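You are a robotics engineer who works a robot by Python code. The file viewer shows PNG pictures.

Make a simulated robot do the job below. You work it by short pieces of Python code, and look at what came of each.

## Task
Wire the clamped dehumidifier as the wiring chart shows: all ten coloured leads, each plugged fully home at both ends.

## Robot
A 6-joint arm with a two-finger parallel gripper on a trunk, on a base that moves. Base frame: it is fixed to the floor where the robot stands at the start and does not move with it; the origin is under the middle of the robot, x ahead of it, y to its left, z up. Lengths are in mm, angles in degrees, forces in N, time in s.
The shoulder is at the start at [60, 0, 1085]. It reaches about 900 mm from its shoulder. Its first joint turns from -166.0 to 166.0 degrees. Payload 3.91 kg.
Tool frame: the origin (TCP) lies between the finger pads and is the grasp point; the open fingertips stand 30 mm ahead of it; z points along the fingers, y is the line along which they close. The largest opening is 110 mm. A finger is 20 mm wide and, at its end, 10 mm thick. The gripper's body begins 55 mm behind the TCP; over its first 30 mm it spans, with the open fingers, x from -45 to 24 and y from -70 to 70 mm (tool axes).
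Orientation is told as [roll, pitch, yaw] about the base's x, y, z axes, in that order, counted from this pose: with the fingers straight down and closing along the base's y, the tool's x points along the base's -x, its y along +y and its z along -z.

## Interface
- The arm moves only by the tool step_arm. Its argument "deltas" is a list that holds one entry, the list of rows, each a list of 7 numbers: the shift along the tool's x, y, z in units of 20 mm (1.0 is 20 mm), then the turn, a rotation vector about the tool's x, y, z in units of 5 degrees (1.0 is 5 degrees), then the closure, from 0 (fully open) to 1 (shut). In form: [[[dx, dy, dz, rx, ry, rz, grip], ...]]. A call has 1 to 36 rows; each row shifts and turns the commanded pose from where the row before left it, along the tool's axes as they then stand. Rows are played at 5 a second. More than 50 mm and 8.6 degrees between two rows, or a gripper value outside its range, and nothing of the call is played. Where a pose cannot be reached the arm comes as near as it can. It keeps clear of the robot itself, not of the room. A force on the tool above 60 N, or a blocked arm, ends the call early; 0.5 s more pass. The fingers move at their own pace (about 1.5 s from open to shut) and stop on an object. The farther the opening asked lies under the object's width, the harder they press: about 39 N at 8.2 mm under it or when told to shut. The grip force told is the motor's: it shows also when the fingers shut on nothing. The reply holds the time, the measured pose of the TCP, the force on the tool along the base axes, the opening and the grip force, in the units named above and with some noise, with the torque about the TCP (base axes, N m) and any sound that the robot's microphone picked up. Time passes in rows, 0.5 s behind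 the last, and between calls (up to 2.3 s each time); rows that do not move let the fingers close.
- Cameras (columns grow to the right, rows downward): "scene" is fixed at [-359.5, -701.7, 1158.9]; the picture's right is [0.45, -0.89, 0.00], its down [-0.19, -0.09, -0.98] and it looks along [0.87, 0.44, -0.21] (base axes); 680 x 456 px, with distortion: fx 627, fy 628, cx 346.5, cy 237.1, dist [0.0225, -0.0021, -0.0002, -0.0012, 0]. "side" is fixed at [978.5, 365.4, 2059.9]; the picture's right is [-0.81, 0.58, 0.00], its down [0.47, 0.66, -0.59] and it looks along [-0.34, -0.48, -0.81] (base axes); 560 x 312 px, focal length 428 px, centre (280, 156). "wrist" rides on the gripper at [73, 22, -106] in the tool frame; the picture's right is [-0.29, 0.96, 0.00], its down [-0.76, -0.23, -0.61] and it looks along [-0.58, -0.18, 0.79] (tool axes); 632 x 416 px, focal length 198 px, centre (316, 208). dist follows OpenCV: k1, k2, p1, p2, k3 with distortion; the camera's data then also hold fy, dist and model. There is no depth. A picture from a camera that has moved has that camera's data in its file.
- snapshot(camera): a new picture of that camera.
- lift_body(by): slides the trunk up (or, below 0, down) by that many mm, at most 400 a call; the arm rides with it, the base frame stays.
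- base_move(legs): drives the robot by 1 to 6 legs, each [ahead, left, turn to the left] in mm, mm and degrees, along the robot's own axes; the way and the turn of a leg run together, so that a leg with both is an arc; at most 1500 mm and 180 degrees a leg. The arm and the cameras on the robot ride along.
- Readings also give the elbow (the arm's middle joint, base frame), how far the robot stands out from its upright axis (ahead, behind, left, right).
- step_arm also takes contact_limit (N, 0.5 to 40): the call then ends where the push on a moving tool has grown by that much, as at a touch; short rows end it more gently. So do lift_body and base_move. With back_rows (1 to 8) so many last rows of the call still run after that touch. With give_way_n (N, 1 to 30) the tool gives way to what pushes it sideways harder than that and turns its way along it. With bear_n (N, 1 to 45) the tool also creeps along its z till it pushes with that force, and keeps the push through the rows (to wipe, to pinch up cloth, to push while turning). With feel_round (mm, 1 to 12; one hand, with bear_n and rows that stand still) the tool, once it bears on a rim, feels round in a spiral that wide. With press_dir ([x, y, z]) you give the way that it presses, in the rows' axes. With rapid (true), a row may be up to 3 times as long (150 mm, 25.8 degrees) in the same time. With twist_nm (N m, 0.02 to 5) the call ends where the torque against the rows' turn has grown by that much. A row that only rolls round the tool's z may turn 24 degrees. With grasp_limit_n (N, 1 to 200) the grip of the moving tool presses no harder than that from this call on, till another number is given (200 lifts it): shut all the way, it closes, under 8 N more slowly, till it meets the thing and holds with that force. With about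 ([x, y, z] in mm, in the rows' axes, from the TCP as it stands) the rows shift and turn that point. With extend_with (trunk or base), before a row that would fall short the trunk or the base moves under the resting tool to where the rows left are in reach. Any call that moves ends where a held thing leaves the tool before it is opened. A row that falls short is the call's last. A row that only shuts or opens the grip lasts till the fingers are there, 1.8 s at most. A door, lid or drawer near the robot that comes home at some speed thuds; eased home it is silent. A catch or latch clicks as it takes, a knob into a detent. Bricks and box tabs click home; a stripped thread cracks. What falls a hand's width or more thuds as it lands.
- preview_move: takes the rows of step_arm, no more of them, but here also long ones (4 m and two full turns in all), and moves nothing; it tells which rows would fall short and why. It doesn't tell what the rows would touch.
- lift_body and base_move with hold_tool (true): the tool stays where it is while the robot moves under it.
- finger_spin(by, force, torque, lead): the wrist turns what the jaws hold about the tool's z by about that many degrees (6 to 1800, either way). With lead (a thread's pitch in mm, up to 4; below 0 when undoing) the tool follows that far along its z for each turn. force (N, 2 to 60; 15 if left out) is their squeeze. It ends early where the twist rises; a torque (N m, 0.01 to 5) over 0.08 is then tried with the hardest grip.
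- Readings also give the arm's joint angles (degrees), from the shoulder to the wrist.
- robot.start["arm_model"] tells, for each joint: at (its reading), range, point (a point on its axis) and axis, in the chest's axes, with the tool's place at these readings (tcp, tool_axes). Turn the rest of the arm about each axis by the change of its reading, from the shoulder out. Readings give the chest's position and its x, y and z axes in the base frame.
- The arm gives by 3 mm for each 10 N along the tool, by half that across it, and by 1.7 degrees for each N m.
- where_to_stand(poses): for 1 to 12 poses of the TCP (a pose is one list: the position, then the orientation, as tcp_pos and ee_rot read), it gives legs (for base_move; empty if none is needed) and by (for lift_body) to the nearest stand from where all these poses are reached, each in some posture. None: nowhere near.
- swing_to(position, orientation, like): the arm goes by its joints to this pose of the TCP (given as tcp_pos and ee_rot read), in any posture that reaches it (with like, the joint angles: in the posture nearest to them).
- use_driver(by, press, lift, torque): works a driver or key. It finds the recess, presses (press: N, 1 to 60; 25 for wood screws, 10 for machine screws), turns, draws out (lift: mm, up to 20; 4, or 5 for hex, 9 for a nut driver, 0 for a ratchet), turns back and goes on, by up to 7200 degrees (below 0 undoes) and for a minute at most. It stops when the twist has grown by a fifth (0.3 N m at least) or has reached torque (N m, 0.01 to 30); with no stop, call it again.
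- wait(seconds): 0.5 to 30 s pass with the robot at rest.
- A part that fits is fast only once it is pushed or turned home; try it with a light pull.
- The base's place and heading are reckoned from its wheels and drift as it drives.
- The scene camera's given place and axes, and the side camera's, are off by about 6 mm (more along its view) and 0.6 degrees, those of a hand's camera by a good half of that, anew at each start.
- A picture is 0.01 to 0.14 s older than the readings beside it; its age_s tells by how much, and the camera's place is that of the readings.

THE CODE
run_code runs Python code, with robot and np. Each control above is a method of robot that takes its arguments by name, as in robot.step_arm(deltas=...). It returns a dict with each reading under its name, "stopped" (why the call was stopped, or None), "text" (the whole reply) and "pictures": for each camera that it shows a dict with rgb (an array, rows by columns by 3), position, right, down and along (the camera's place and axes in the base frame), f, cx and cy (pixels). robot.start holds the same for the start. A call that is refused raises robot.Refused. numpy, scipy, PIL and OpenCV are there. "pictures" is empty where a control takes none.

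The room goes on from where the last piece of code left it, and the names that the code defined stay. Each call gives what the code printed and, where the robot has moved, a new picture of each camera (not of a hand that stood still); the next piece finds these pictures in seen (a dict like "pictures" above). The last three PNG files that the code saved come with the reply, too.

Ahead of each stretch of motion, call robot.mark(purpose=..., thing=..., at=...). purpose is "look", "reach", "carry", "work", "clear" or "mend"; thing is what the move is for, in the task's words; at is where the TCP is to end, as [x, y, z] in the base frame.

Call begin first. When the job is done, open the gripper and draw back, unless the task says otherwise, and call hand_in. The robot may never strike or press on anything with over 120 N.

Request:
begin()

```text
The code runs in /workdir/runs/start0.
clock: 0.0
tcp_pos: [253.4, -305.7, 1114.0]
ee_rot: [0.0, -0.1, 0.0]
ft_force: [-0.1, 0.4, 0.1]
torque: [-0.02, 0.02, -0.02]
gripper_width: 110.0
gripper_force: 0.0
joint angles: [57.6, 12.6, 0.0, 94.7, 0.0, 72.7, -57.6]
elbow: [89.5, -43.5, 1450.0]
trunk travel left (down, up): [-525.0, 65.0]
robot x, y, heading: [-0.9, -1.2, -0.1]
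stands out: [307.0, 296.0, 296.0, 376.0]
chest position: [1.2, 0.3, 1085.0]
chest axes: [[1.0, 0.0, -0.0001], [0.0, 1.0, 0.0001], [0.0001, -0.0001, 1.0]]
at 0 s; pictures: scene, wrist, side
```

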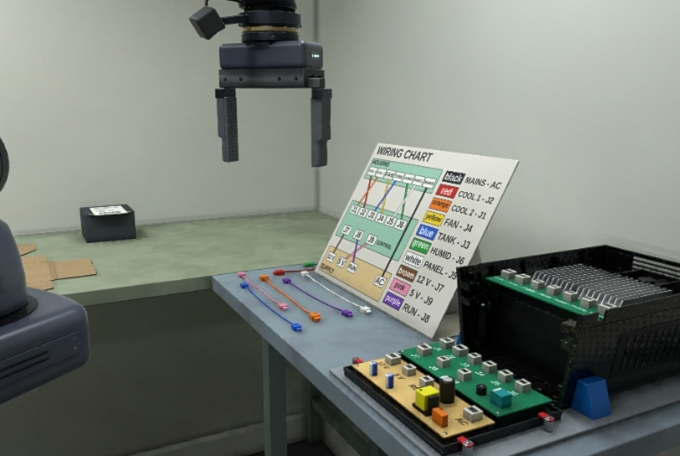

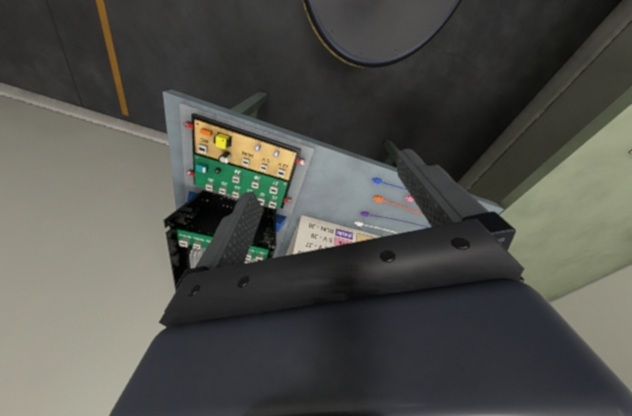

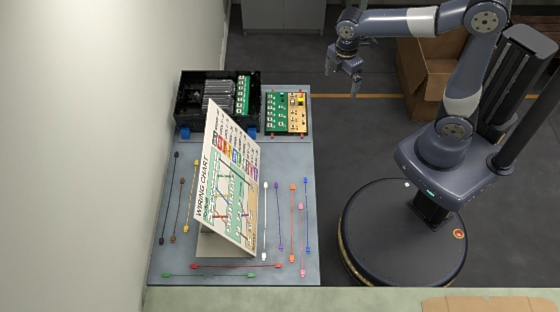

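```python
import cv2, json
from PIL import Image
st=robot.start
for k,v in st.items():
    if k not in('pictures',): print(k, v)
for k,p in st['pictures'].items():
    print(k,{a:(b if a!='rgb' else b.shape) for a,b in p.items()})
def up(img,box,s,name):
    x0,y0,x1,y1=box
    im=cv2.resize(img[y0:y1,x0:x1],None,fx=s,fy=s,interpolation=cv2.INTER_CUBIC)
    Image.fromarray(im).save(name)
P=st['pictures']
up(P['scene']['rgb'],(300,130,530,345),5,'a.png')
up(P['scene']['rgb'],(330,235,680,456),4,'b.png')
up(P['side']['rgb'],(135,60,335,295),5,'c.png')
```

```text
stopped None
text clock: 0.0
tcp_pos: [253.4, -305.7, 1114.0]
ee_rot: [0.0, -0.1, 0.0]
ft_force: [-0.1, 0.4, 0.1]
torque: [-0.02, 0.02, -0.02]
gripper_width: 110.0
gripper_force: 0.0
joint angles: [57.6, 12.6, 0.0, 94.7, 0.0, 72.7, -57.6]
elbow: [89.5, -43.5, 1450.0]
trunk travel left (down, up): [-525.0, 65.0]
robot x, y, heading: [-0.9, -1.2, -0.1]
stands out: [307.0, 296.0, 296.0, 376.0]
chest position: [1.2, 0.3, 1085.0]
chest axes: [[1.0, 0.0, -0.0001], [0.0, 1.0, 0.0001], [0.0001, -0.0001, 1.0]]
clock 0.0
tcp_pos [253.4, -305.7, 1114.0]
ee_rot [0.0, -0.1, 0.0]
ft_force [-0.1, 0.4, 0.1]
torque [-0.02, 0.02, -0.02]
gripper_width 110.0
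gripper_force 0.0
joint angles [57.6, 12.6, 0.0, 94.7, 0.0, 72.7, -57.6]
elbow [89.5, -43.5, 1450.0]
trunk travel left (down, up) [-525.0, 65.0]
robot x, y, heading [-0.9, -1.2, -0.1]
stands out [307.0, 296.0, 296.0, 376.0]
chest position [1.2, 0.3, 1085.0]
chest axes [[1.0, 0.0, -0.0001], [0.0, 1.0, 0.0001], [0.0001, -0.0001, 1.0]]
arm_model {'at': [57.64, 12.63, 0.0, 94.68, 0.0, 72.71, -57.64], 'range': [[-164.0, 164.0], [-84.0, 118.0], [0.0, 0.0], [2.0, 152.0], [-164.0, 164.0], [-115.0, 115.0], [-172.0, 172.0]], 'point': [[59.9, 0.1, -165.5], [59.9, 0.1, 0.2], [72.7, -20.0, 106.7], [86.8, -42.3, 361.9], [137.0, -121.5, 301.3], [253.8, -305.8, 233.4], [253.8, -305.8, 163.4]], 'axis': [[0.0001, -0.0001, -1.0], [0.8447, 0.5352, 0.0], [0.0, 0.0, 0.0], [0.8447, 0.5352, 0.0], [0.511, -0.8065, -0.2973], [0.8447, 0.5353, -0.0001], [-0.0001, 0.0, -1.0]], 'slides': [False, False, False, False, False, False, False], 'tcp': [253.7, -305.8, 28.4], 'tool_axes': [[-1.0, 0.0, 0.0001], [0.0, 1.0, 0.0], [-0.0001, 0.0, -1.0]]}
scene {'position': array([-359.5, -701.7, 1158.9]), 'right': array([ 0.4473, -0.8944,  0.    ]), 'down': array([-0.1898, -0.0949, -0.9772]), 'along': array([ 0.874 ,  0.4372, -0.2122]), 'f': 627.0, 'cx': 346.5, 'cy': 237.1, 'fy': 628.0, 'dist': array([ 0.0225, -0.0021, -0.0002, -0.0012,  0.    ]), 'model': 'radial', 'age_s': 0.051, 'rgb': (456, 680, 3)}
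wrist {'position': array([ 181.7, -284.7, 1218.5]), 'right': array([2.903e-01, 9.570e-01, 1.000e-04]), 'down': array([ 0.7602, -0.2307,  0.6075]), 'along': array([ 0.5813, -0.1763, -0.7944]), 'f': 197.6, 'cx': 316.0, 'cy': 208.0, 'age_s': 0.034, 'rgb': (416, 632, 3)}
side {'position': array([ 978.5,  365.4, 2059.9]), 'right': array([-0.8148,  0.5797,  0.    ]), 'down': array([ 0.47  ,  0.6606, -0.5854]), 'along': array([-0.3394, -0.477 , -0.8107]), 'f': 428.3, 'cx': 280.0, 'cy': 156.0, 'age_s': 0.024, 'rgb': (312, 560, 3)}
at 0 s; pictures: a.png, b.png, c.png
```

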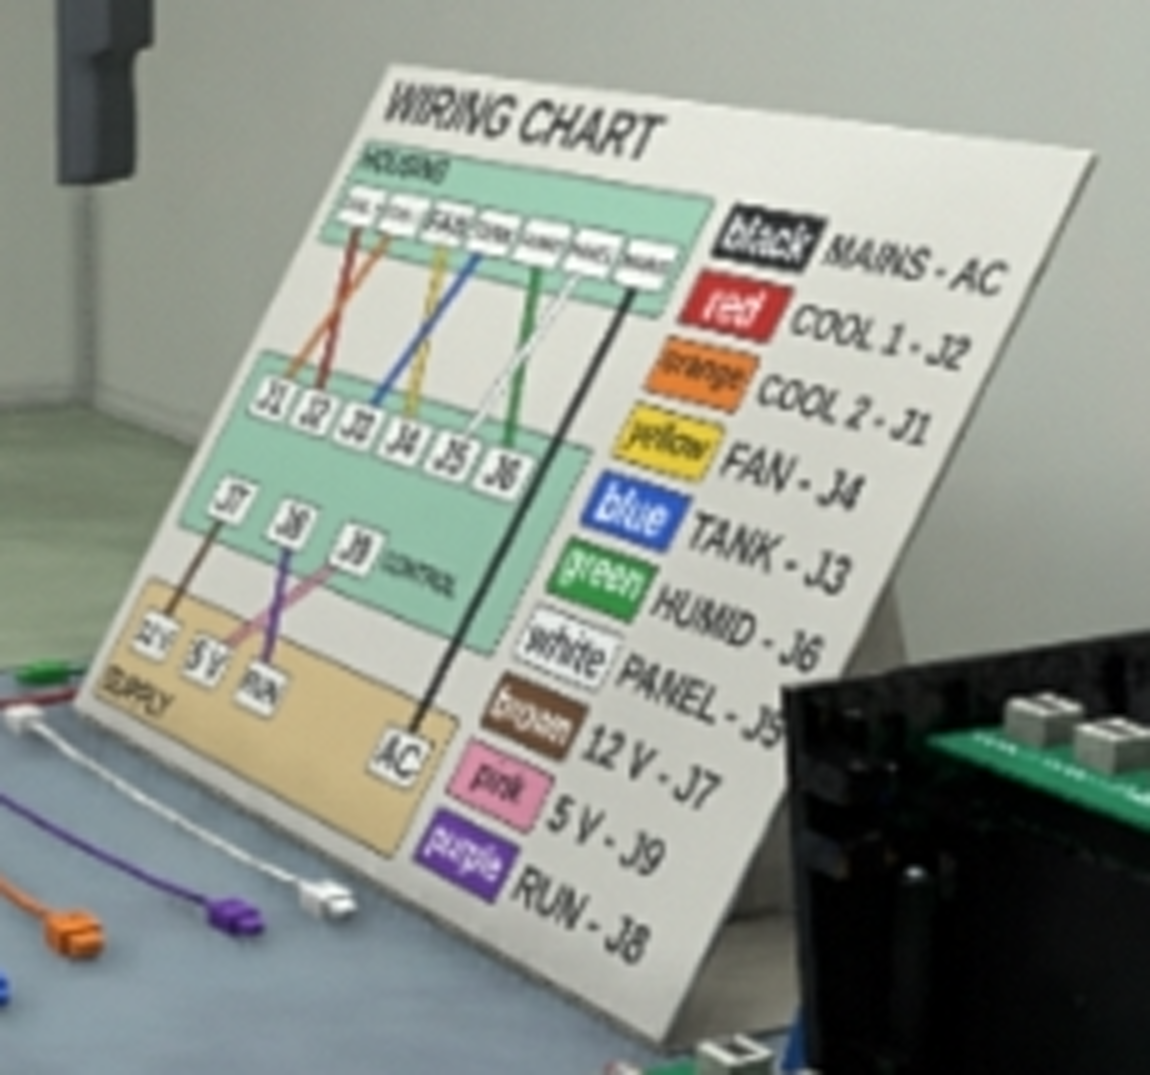

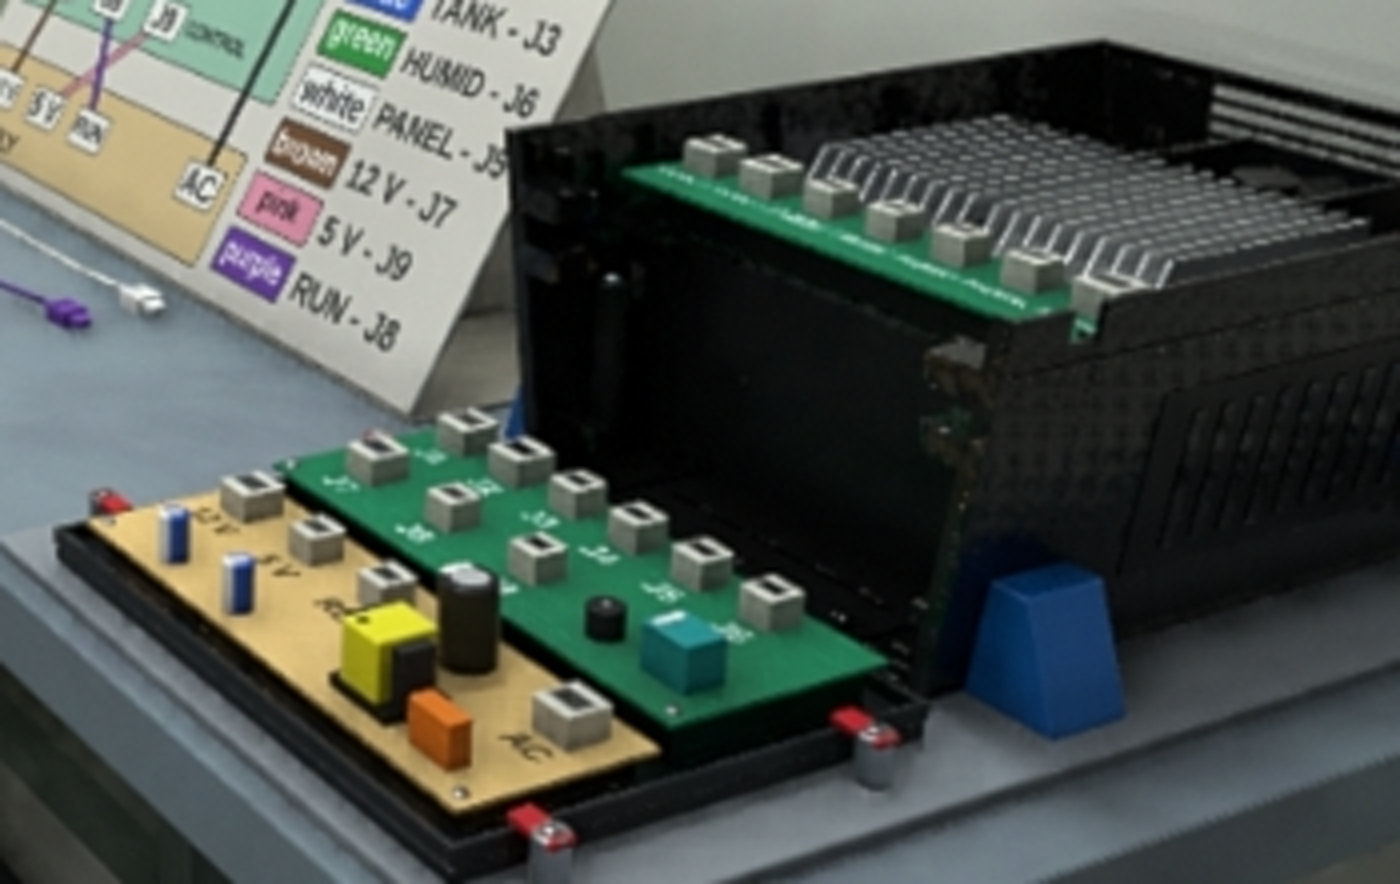

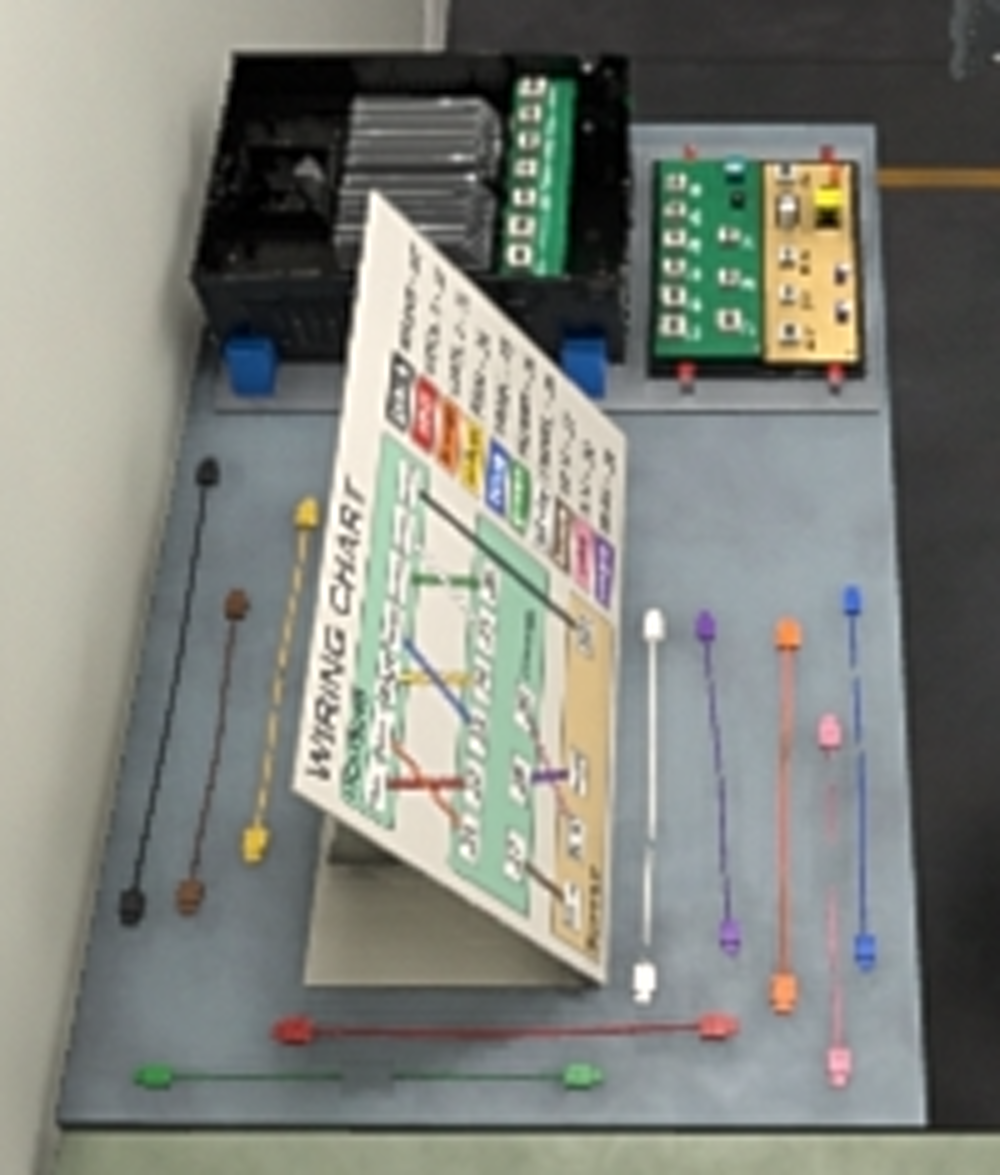

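```python
def avg(cam,n=8):
    ps=[robot.snapshot(camera=cam)['pictures'][cam] for i in range(n)]
    p=dict(ps[-1]); p['rgb']=np.clip(np.mean([q['rgb'].astype(float) for q in ps],0)+.5,0,255).astype(np.uint8)
    return p
r=robot.snapshot(camera='side'); print(r.keys()); print(r['text'])
def ray(p,u,v):
    fy=p.get('fy',p['f'])
    if 'dist' in p:
        K=np.array([[p['f'],0,p['cx']],[0,fy,p['cy']],[0,0,1.]])
        x,y=cv2.undistortPoints(np.array([[[u,v]]],float),K,np.array(p['dist'],float))[0,0]
    else: x,y=(u-p['cx'])/p['f'],(v-p['cy'])/fy
    d=np.array(p['along'])+x*np.array(p['right'])+y*np.array(p['down'])
    return np.array(p['position'],float),d/np.linalg.norm(d)
def onz(p,u,v,z):
    o,d=ray(p,u,v); return o+d*(z-o[2])/d[2]
def proj(p,X):
    X=np.atleast_2d(np.array(X,float))-p['position']
    c=np.stack([X@p['right'],X@p['down'],X@p['along']],1)
    fy=p.get('fy',p['f'])
    if 'dist' in p:
        K=np.array([[p['f'],0,p['cx']],[0,fy,p['cy']],[0,0,1.]])
        return cv2.projectPoints(c,np.zeros(3),np.zeros(3),K,np.array(p['dist'],float))[0][:,0]
    return np.stack([p['cx']+p['f']*c[:,0]/c[:,2],p['cy']+fy*c[:,1]/c[:,2]],1)
def tri(obs):
    A=np.zeros((3,3));b=np.zeros(3);rs=[]
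    for p,u,v in obs:
        o,d=ray(p,u,v);M=np.eye(3)-np.outer(d,d);A+=M;b+=M@o;rs.append((o,M))
    X=np.linalg.solve(A,b)
    return X,[round(float(np.linalg.norm(M@(X-o))),1) for o,M in rs]
S0=avg('scene');D0=avg('side');W0=avg('wrist')
def crop(img,box,s,name=None,grid=10,gamma=1):
    x0,y0,x1,y1=box
    im=cv2.resize(img[y0:y1,x0:x1],None,fx=s,fy=s,interpolation=cv2.INTER_LANCZOS4)
    if gamma!=1: im=(255*(im/255.)**gamma).astype(np.uint8)
    im=np.ascontiguousarray(im)
    if grid:
        for x in range((x0//grid+1)*grid,x1,grid):
            X=int((x-x0+.5)*s); cv2.line(im,(X,0),(X,8),(255,255,0),1)
            if (x//grid)%2==0: cv2.putText(im,str(x),(X-12,20),0,.4,(255,255,0),1)
        for y in range((y0//grid+1)*grid,y1,grid):
            Y=int((y-y0+.5)*s); cv2.line(im,(0,Y),(8,Y),(255,255,0),1)
            if (y//grid)%2==0: cv2.putText(im,str(y),(10,Y+4),0,.4,(255,255,0),1)
    if name: Image.fromarray(im).save(name)
    return im
crop(S0['rgb'],(205,250,385,350),8,'a.png')
crop(D0['rgb'],(225,62,325,147),12,'b.png')
crop(W0['rgb'],(150,80,450,290),5,'c.png')
print(robot.snapshot(camera='side')['text'])
```

```text
dict_keys(['stopped', 'text', 'taken', 'pictures'])
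taken
taken
at 0 s; pictures: a.png, b.png, c.png
```

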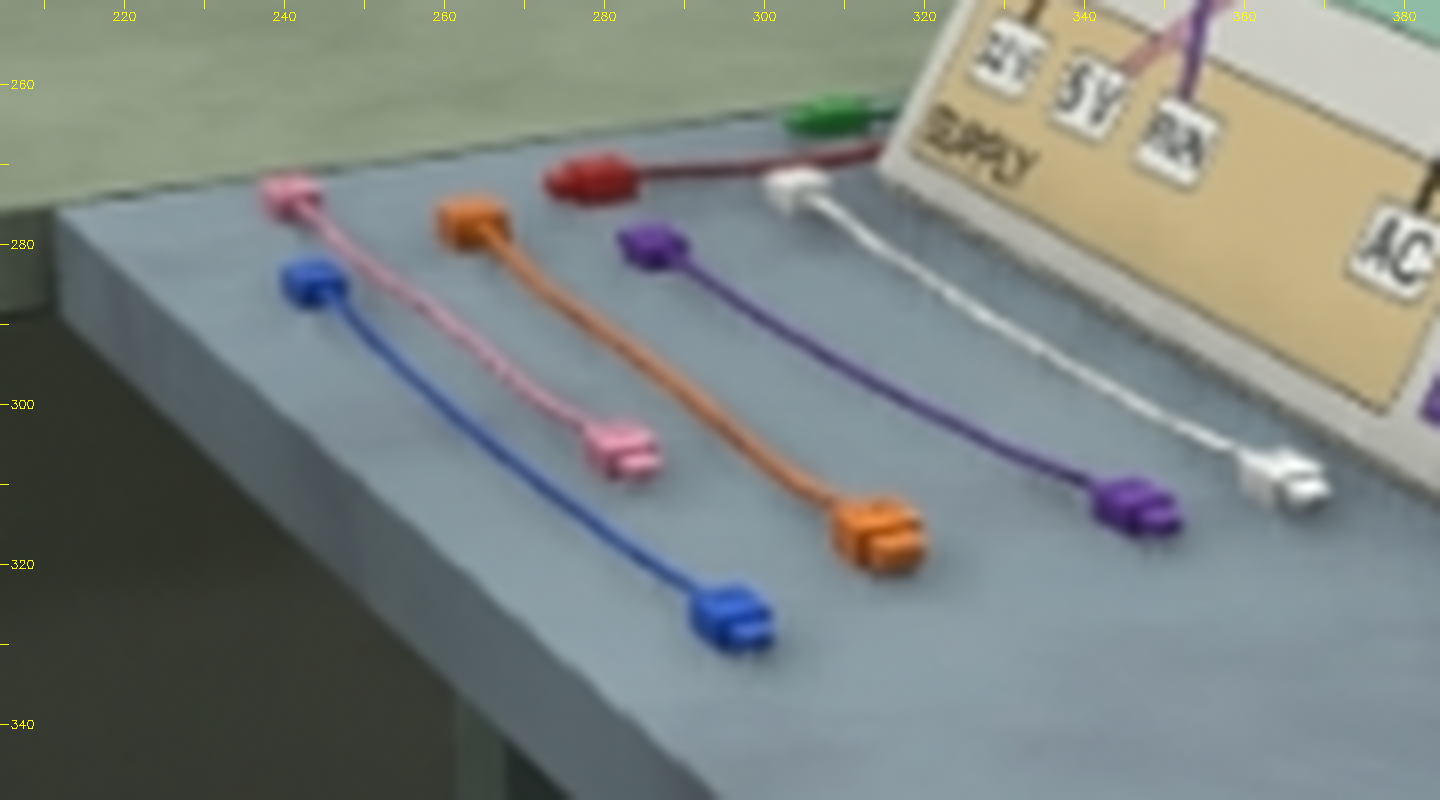

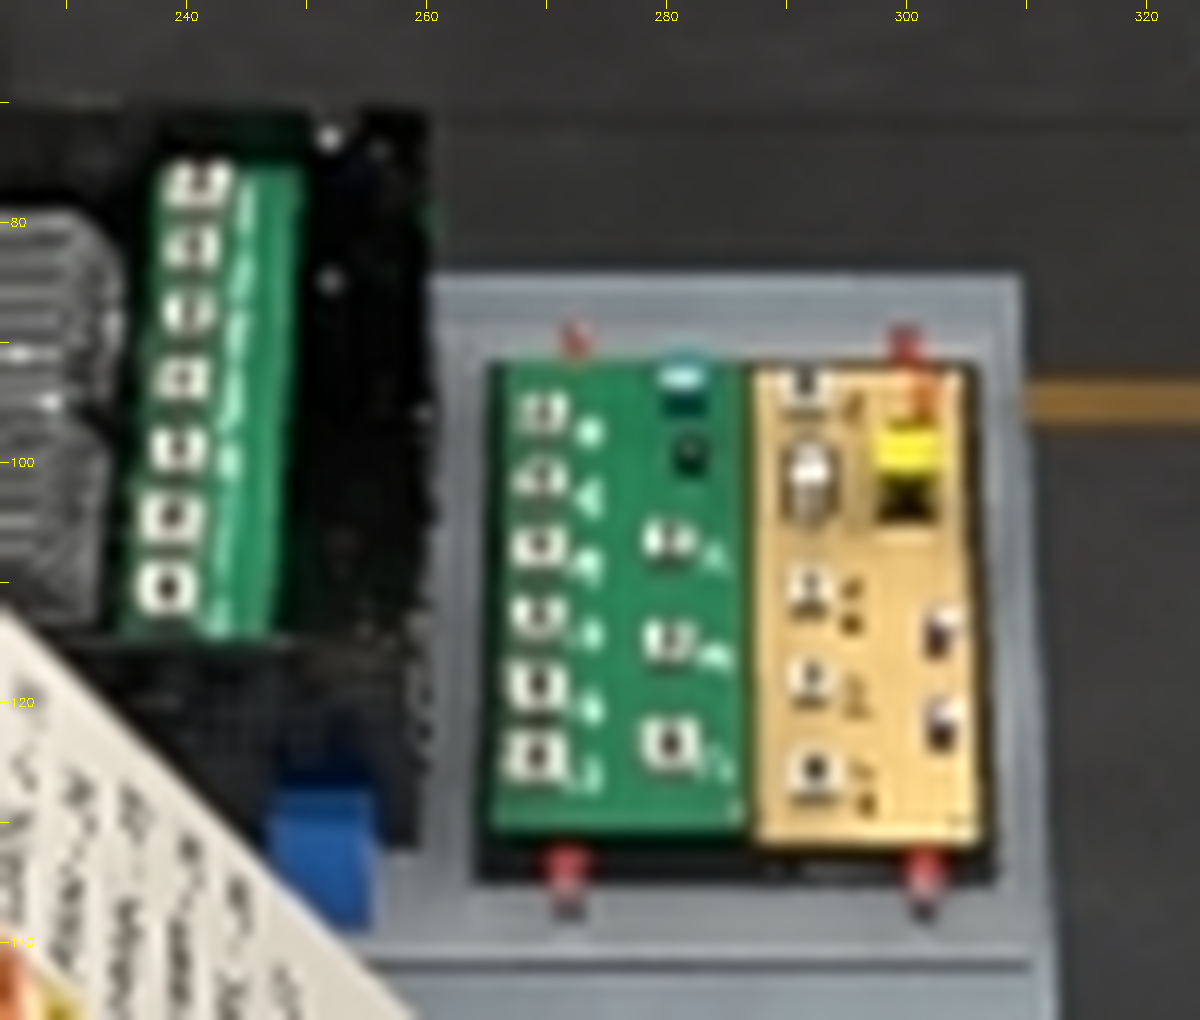

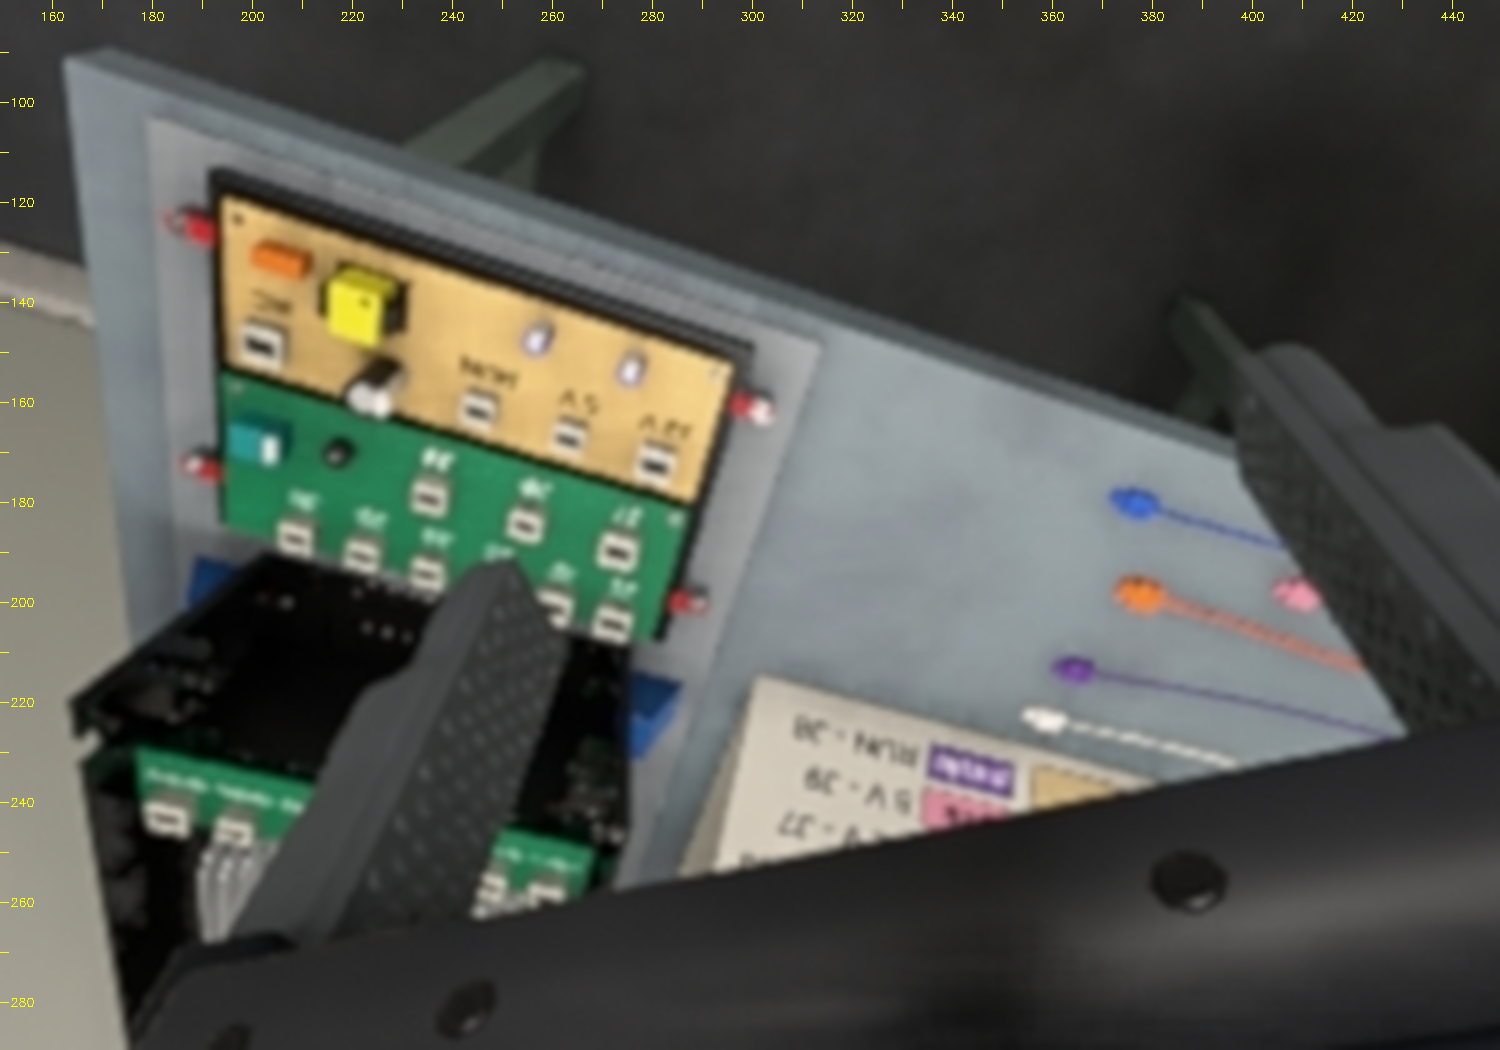

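```python
np.set_printoptions(precision=1,suppress=True,linewidth=160)
def c2(box,s,x,y): return (box[0]+x/s-.5, box[1]+y/s-.5)
sa=lambda x,y:(S0,)+c2((205,250),8,x,y)
sb=lambda x,y:(S0,)+c2((330,235),4,x,y)
da=lambda x,y:(D0,)+c2((135,60),5,x,y)
db=lambda x,y:(D0,)+c2((225,62),12,x,y)
wa=lambda x,y:(W0,)+c2((150,80),5,x,y)
pts={
'blueA':[sa(730,618),da(852,601),wa(1136,503)],
'orangeA':[sa(877,535),da(788,634),wa(1140,596)],
'purpleA':[sa(1134,506),da(705,626),wa(1074,669)],
'whiteA':[sa(1280,476),da(653,625),wa(1046,719)],
'pinkA':[sa(620,449),da(829,731),wa(1297,594)],
'blueB':[sa(314,282),da(864,949)],
'orangeB':[sa(473,221),da(783,990)],
'pinkB':[sa(292,196),da(839,1063)],
'purpleB':[sa(653,246),da(730,934)],
'whiteB':[sa(796,189),da(644,980)],
'red1':[sa(598,178),da(714,1026)],
'green1':[sa(832,116),da(581,1076)],
'tabcorner':[sa(57,211),da(928,1124)],
'AC':[sb(571,696),db(806,383),wa(262,345)],
'12V':[sb(251,481),db(816,768),wa(656,464)],
'5V':[sb(316,526),db(812,678),wa(569,437)],
'RUN':[sb(386,574),db(810,587),wa(479,410)],
'J7':[sb(377,447),db(671,743),wa(618,552)],
'J8':[sb(452,493),db(670,640),wa(525,525)],
'J9':[sb(537,545),db(669,540),wa(430,498)],
'J1':[sb(467,419),db(537,755),wa(612,625)],
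'J6':[sb(771,588),db(543,412),wa(295,540)],
'COOL1':[sb(714,147),db(168,587),wa(545,895)],
'MAINS':[sb(1108,286),db(200,181),wa(168,819)],
'chartBR':[sb(412,416),da(625,435),wa(760,677)],
'chartTR':[(S0,)+c2((300,130),5,1095,152),da(374,190)],
'chartTL':[(S0,)+c2((300,130),5,390,66),da(295,791)],
'chartBL':[(S0,)+c2((300,130),5,76,706),da(604,983)],
'tabc2':[da(876,125),wa(66,62)],
}
T={}
for k,o in pts.items():
    X,e=tri(o);T[k]=X;print(k,X,e)
```

```text
blueA [ 440.9 -221.4  816.5] [8.4, 13.8, 5.7]
orangeA [ 493.4 -225.   817.6] [8.7, 13.6, 5.1]
purpleA [ 534.6 -263.   815.6] [8.3, 14.4, 6.2]
whiteA [ 564.  -283.   816.7] [8.5, 14.6, 6.1]
pinkA [ 514.8 -150.1  817.6] [8.8, 13.1, 4.5]
blueB [589.5 -18.8 816.3] [10.2, 10.2]
orangeB [646.9 -25.5 818. ] [10.2, 10.2]
pinkB [646.7  29.8 817.1] [9.5, 9.5]
purpleB [652.1 -74.4 816.9] [10.1, 10.1]
whiteB [712.8 -79.7 817.3] [10.4, 10.4]
red1 [694.8 -31.2 818.2] [10.0, 10.0]
green1 [777.8 -51.9 817.9] [9.6, 9.6]
tabcorner [624.7  87.5 811. ] [8.9, 8.9]
AC [ 255.6 -551.9  840.4] [7.2, 17.1, 10.1]
12V [ 348.2 -420.7  842. ] [6.9, 15.3, 8.6]
5V [ 327.1 -451.4  840.6] [6.9, 15.5, 8.8]
RUN [ 305.4 -482.   840. ] [7.0, 15.8, 9.0]
J7 [ 381.6 -451.7  846.8] [7.0, 14.8, 7.9]
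J8 [ 357.5 -485.5  846.3] [7.3, 15.4, 8.2]
J9 [ 333.8 -519.7  845.4] [7.2, 15.8, 8.8]
J1 [ 418.1 -471.   847. ] [7.3, 15.0, 7.8]
J6 [ 335.5 -588.5  845.2] [7.3, 15.7, 8.6]
COOL1 [ 507.4 -530.3  926. ] [7.3, 15.1, 8.7]
MAINS [ 411.3 -666.7  925.3] [7.8, 16.0, 8.8]
chartBR [ 491.7 -426.7  815.5] [7.2, 16.0, 9.0]
chartTR [ 616.6 -514.3 1076.6] [9.4, 9.4]
chartTL [ 857.9 -173.9 1076.5] [8.4, 8.4]
chartBL [734.4 -92.  818.7] [10.0, 10.0]
tabc2 [ 150.6 -577.1  811. ] [12.7, 12.7]
at 0 s; pictures: none, as the robot has not moved
```

```python
import time
ang=np.radians(-35.5)
U=np.array([np.cos(ang),np.sin(ang),0]);V=np.array([-np.sin(ang),np.cos(ang),0]);Z=np.array([0,0,1.])
RT=np.stack([U,V,Z],1)
tb=lambda X:np.array(X)@RT
bt=lambda X:np.array(X)@RT.T
for k in T: print(k,tb(T[k]))
print()
for k,(x,y,z) in dict(blackA=(207,472,817),blackB=(132,906,817),brownA=(236,604,817),brownB=(190,896,817),yelA=(307,514,817),yelB=(255,842,817),red2=(293,1030,817),red1=(714,1026,817),green2=(154,1076,817),green1=(581,1076,817),whiteA=(653,625,817),whiteB=(644,980,817),tabBL=(57,1124,811),tabB2=(192,395,811),tabFL=(928,1124,811),standBL=(305,984,811),standx=(330,862,811),chartBL=(604,983,815),chartBR=(625,435,815),chartTL=(295,791,1076),chartTR=(374,190,1076),hFL=(628,280,935),hFR=(628,57,935),hBR=(233,53,935),hBL=(192,280,935),plateFL=(878,408,817),plateBL=(215,408,817)).items():
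    print(k,tb(onz(*da(x,y),z)))
crop(D0['rgb'],(135,90,255,300),6,'a.png',gamma=.8)
crop(D0['rgb'],(300,0,560,312),4,'b.png',gamma=.7)
crop(S0['rgb'],(170,0,350,180),6,'c.png',gamma=.7)
```

```text
blueA [487.5  75.7 816.5]
orangeA [532.3 103.3 817.6]
purpleA [588.   96.3 815.6]
whiteA [623.6  97.1 816.7]
pinkA [506.2 176.8 817.6]
blueB [490.9 327.  816.3]
orangeB [541.5 354.9 818. ]
pinkB [509.2 399.8 817.1]
purpleB [574.1 318.2 816.9]
whiteB [626.5 349.  817.3]
red1 [583.8 378.1 818.2]
green1 [663.3 409.5 817.9]
tabcorner [457.8 434.  811. ]
AC [ 528.6 -300.9  840.4]
12V [ 527.8 -140.3  842. ]
5V [ 528.4 -177.5  840.6]
RUN [ 528.5 -215.1  840. ]
J7 [ 573.  -146.2  846.8]
J8 [ 573.  -187.7  846.3]
J9 [ 573.5 -229.2  845.4]
J1 [ 613.9 -140.7  847. ]
J6 [ 614.8 -284.3  845.2]
COOL1 [ 721.  -137.1  926. ]
MAINS [ 722.  -303.9  925.3]
chartBR [648.1 -61.8 815.5]
chartTR [ 800.6  -60.6 1076.6]
chartTL [ 799.4  356.6 1076.5]
chartBL [651.3 351.6 818.7]
tabc2 [ 457.8 -382.4  811. ]

blackA [959.4 -40.7 817. ]
blackB [958.1 295.9 817. ]
brownA [923.4  71.6 817. ]
brownB [922.8 289.  817. ]
yelA [883.3  -3.9 817. ]
yelB [886.8 251.7 817. ]
red2 [847.6 376.6 817. ]
red1 [593.2 373.8 817. ]
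green2 [927.1 405.3 817. ]
green1 [672.3 405.  817. ]
whiteA [636.2  88.3 817. ]
whiteB [636.2 344.4 817. ]
tabBL [981.5 432.3 811. ]
tabB2 [ 982.5 -115.7  811. ]
tabFL [466.3 431.7 811. ]
standBL [845.  344.8 811. ]
standx [838.6 262.7 811. ]
chartBL [660.8 345.6 815. ]
chartBR [660.2 -75.9 815. ]
chartTL [ 807.   350.8 1076. ]
chartTR [ 807.8  -71.4 1076. ]
hFL [ 654.8 -120.2  935. ]
hFR [ 661.1 -343.6  935. ]
hBR [ 960.5 -347.6  935. ]
hBL [ 958.  -119.9  935. ]
plateFL [475.  -99.4 817. ]
plateBL [961.9 -98.9 817. ]
at 0 s; pictures: a.png, b.png, c.png
```

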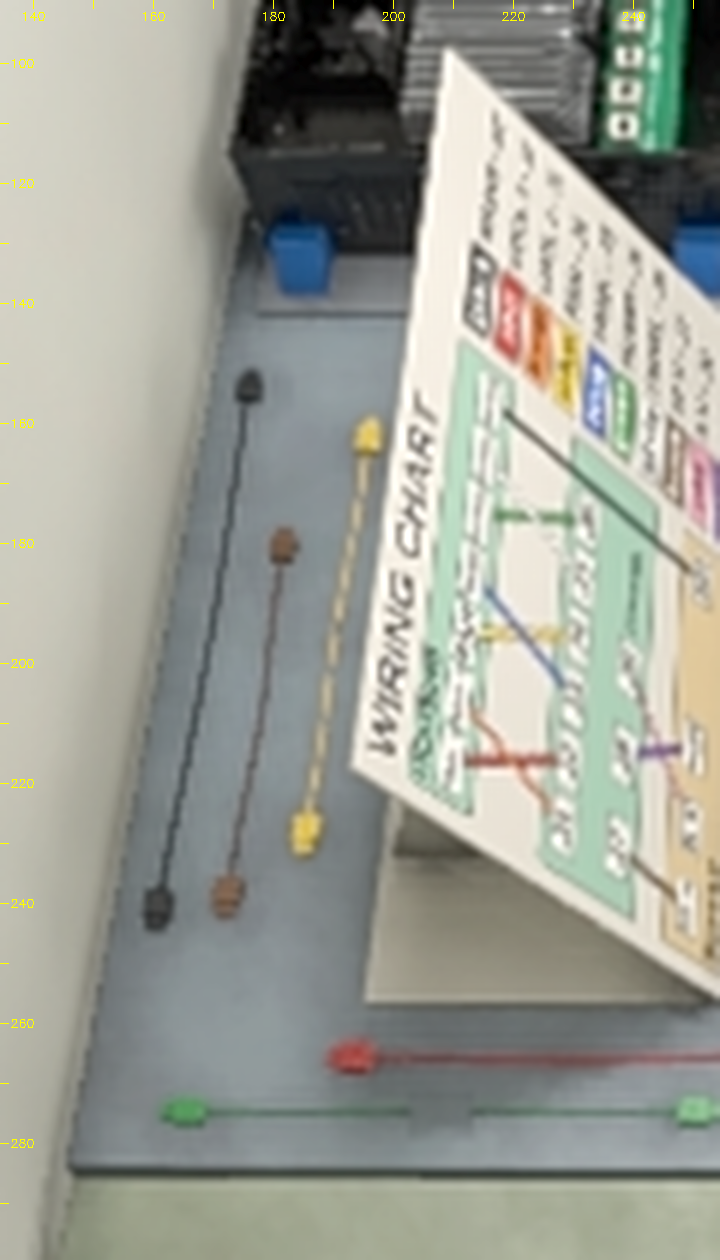

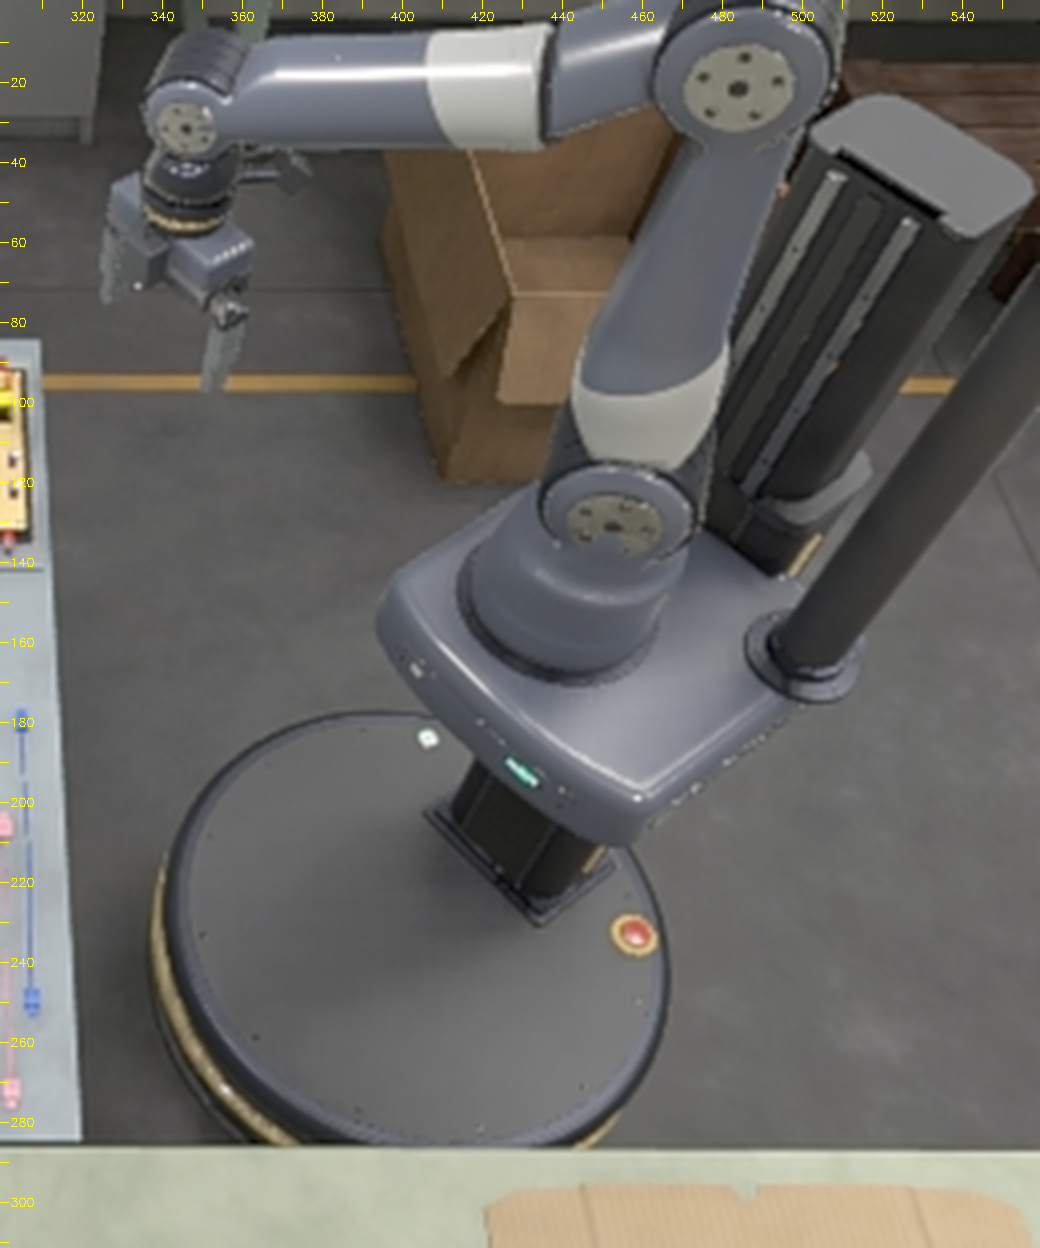

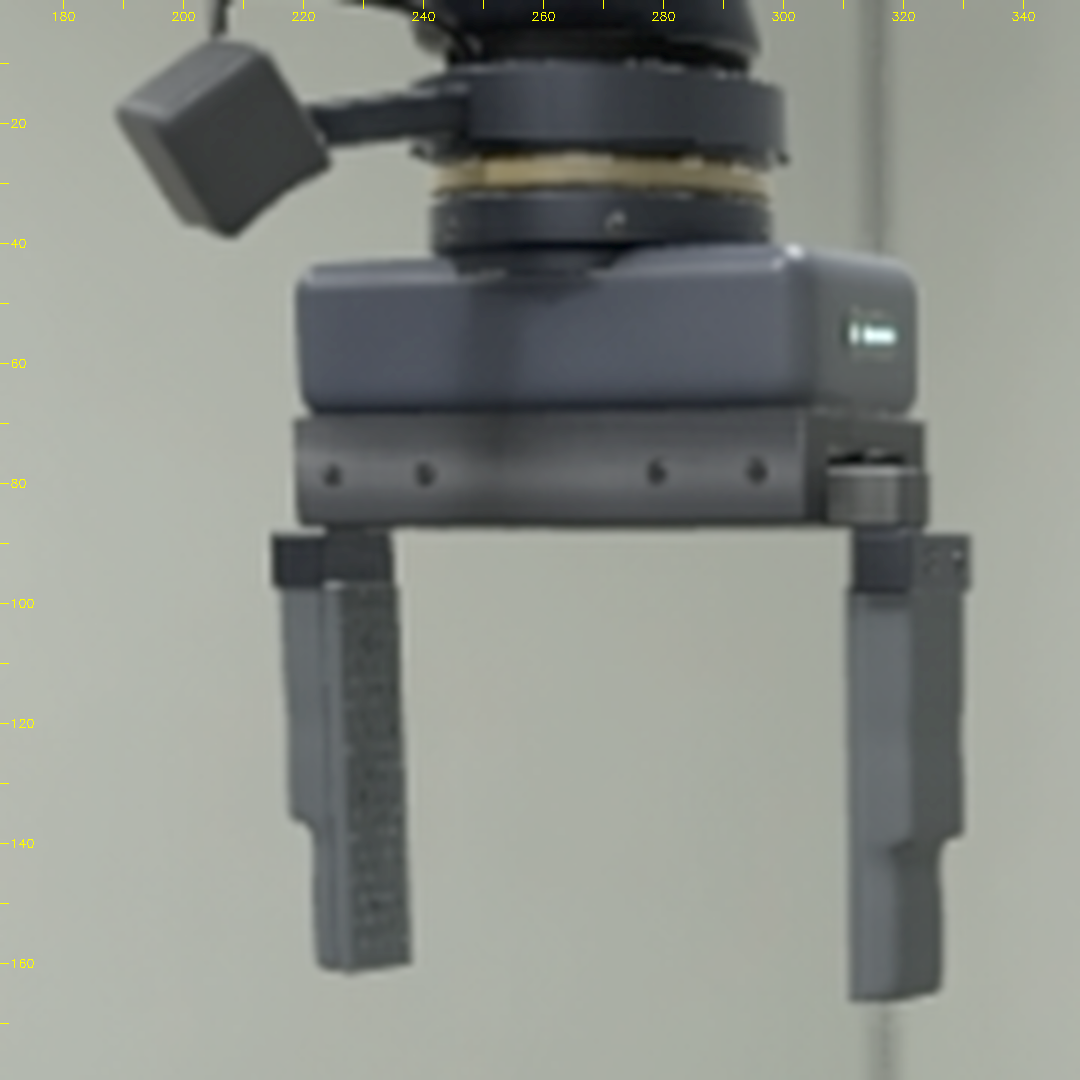

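```python
S0=avg('scene',24)
crop(S0['rgb'],(375,330,540,430),9,'a.png',grid=0)
crop(S0['rgb'],(490,258,630,328),10,'b.png',grid=0)
crop(D0['rgb'],(100,0,330,312),4,'c.png',gamma=.8)
```

```text
at 0 s; pictures: a.png, b.png, c.png
```

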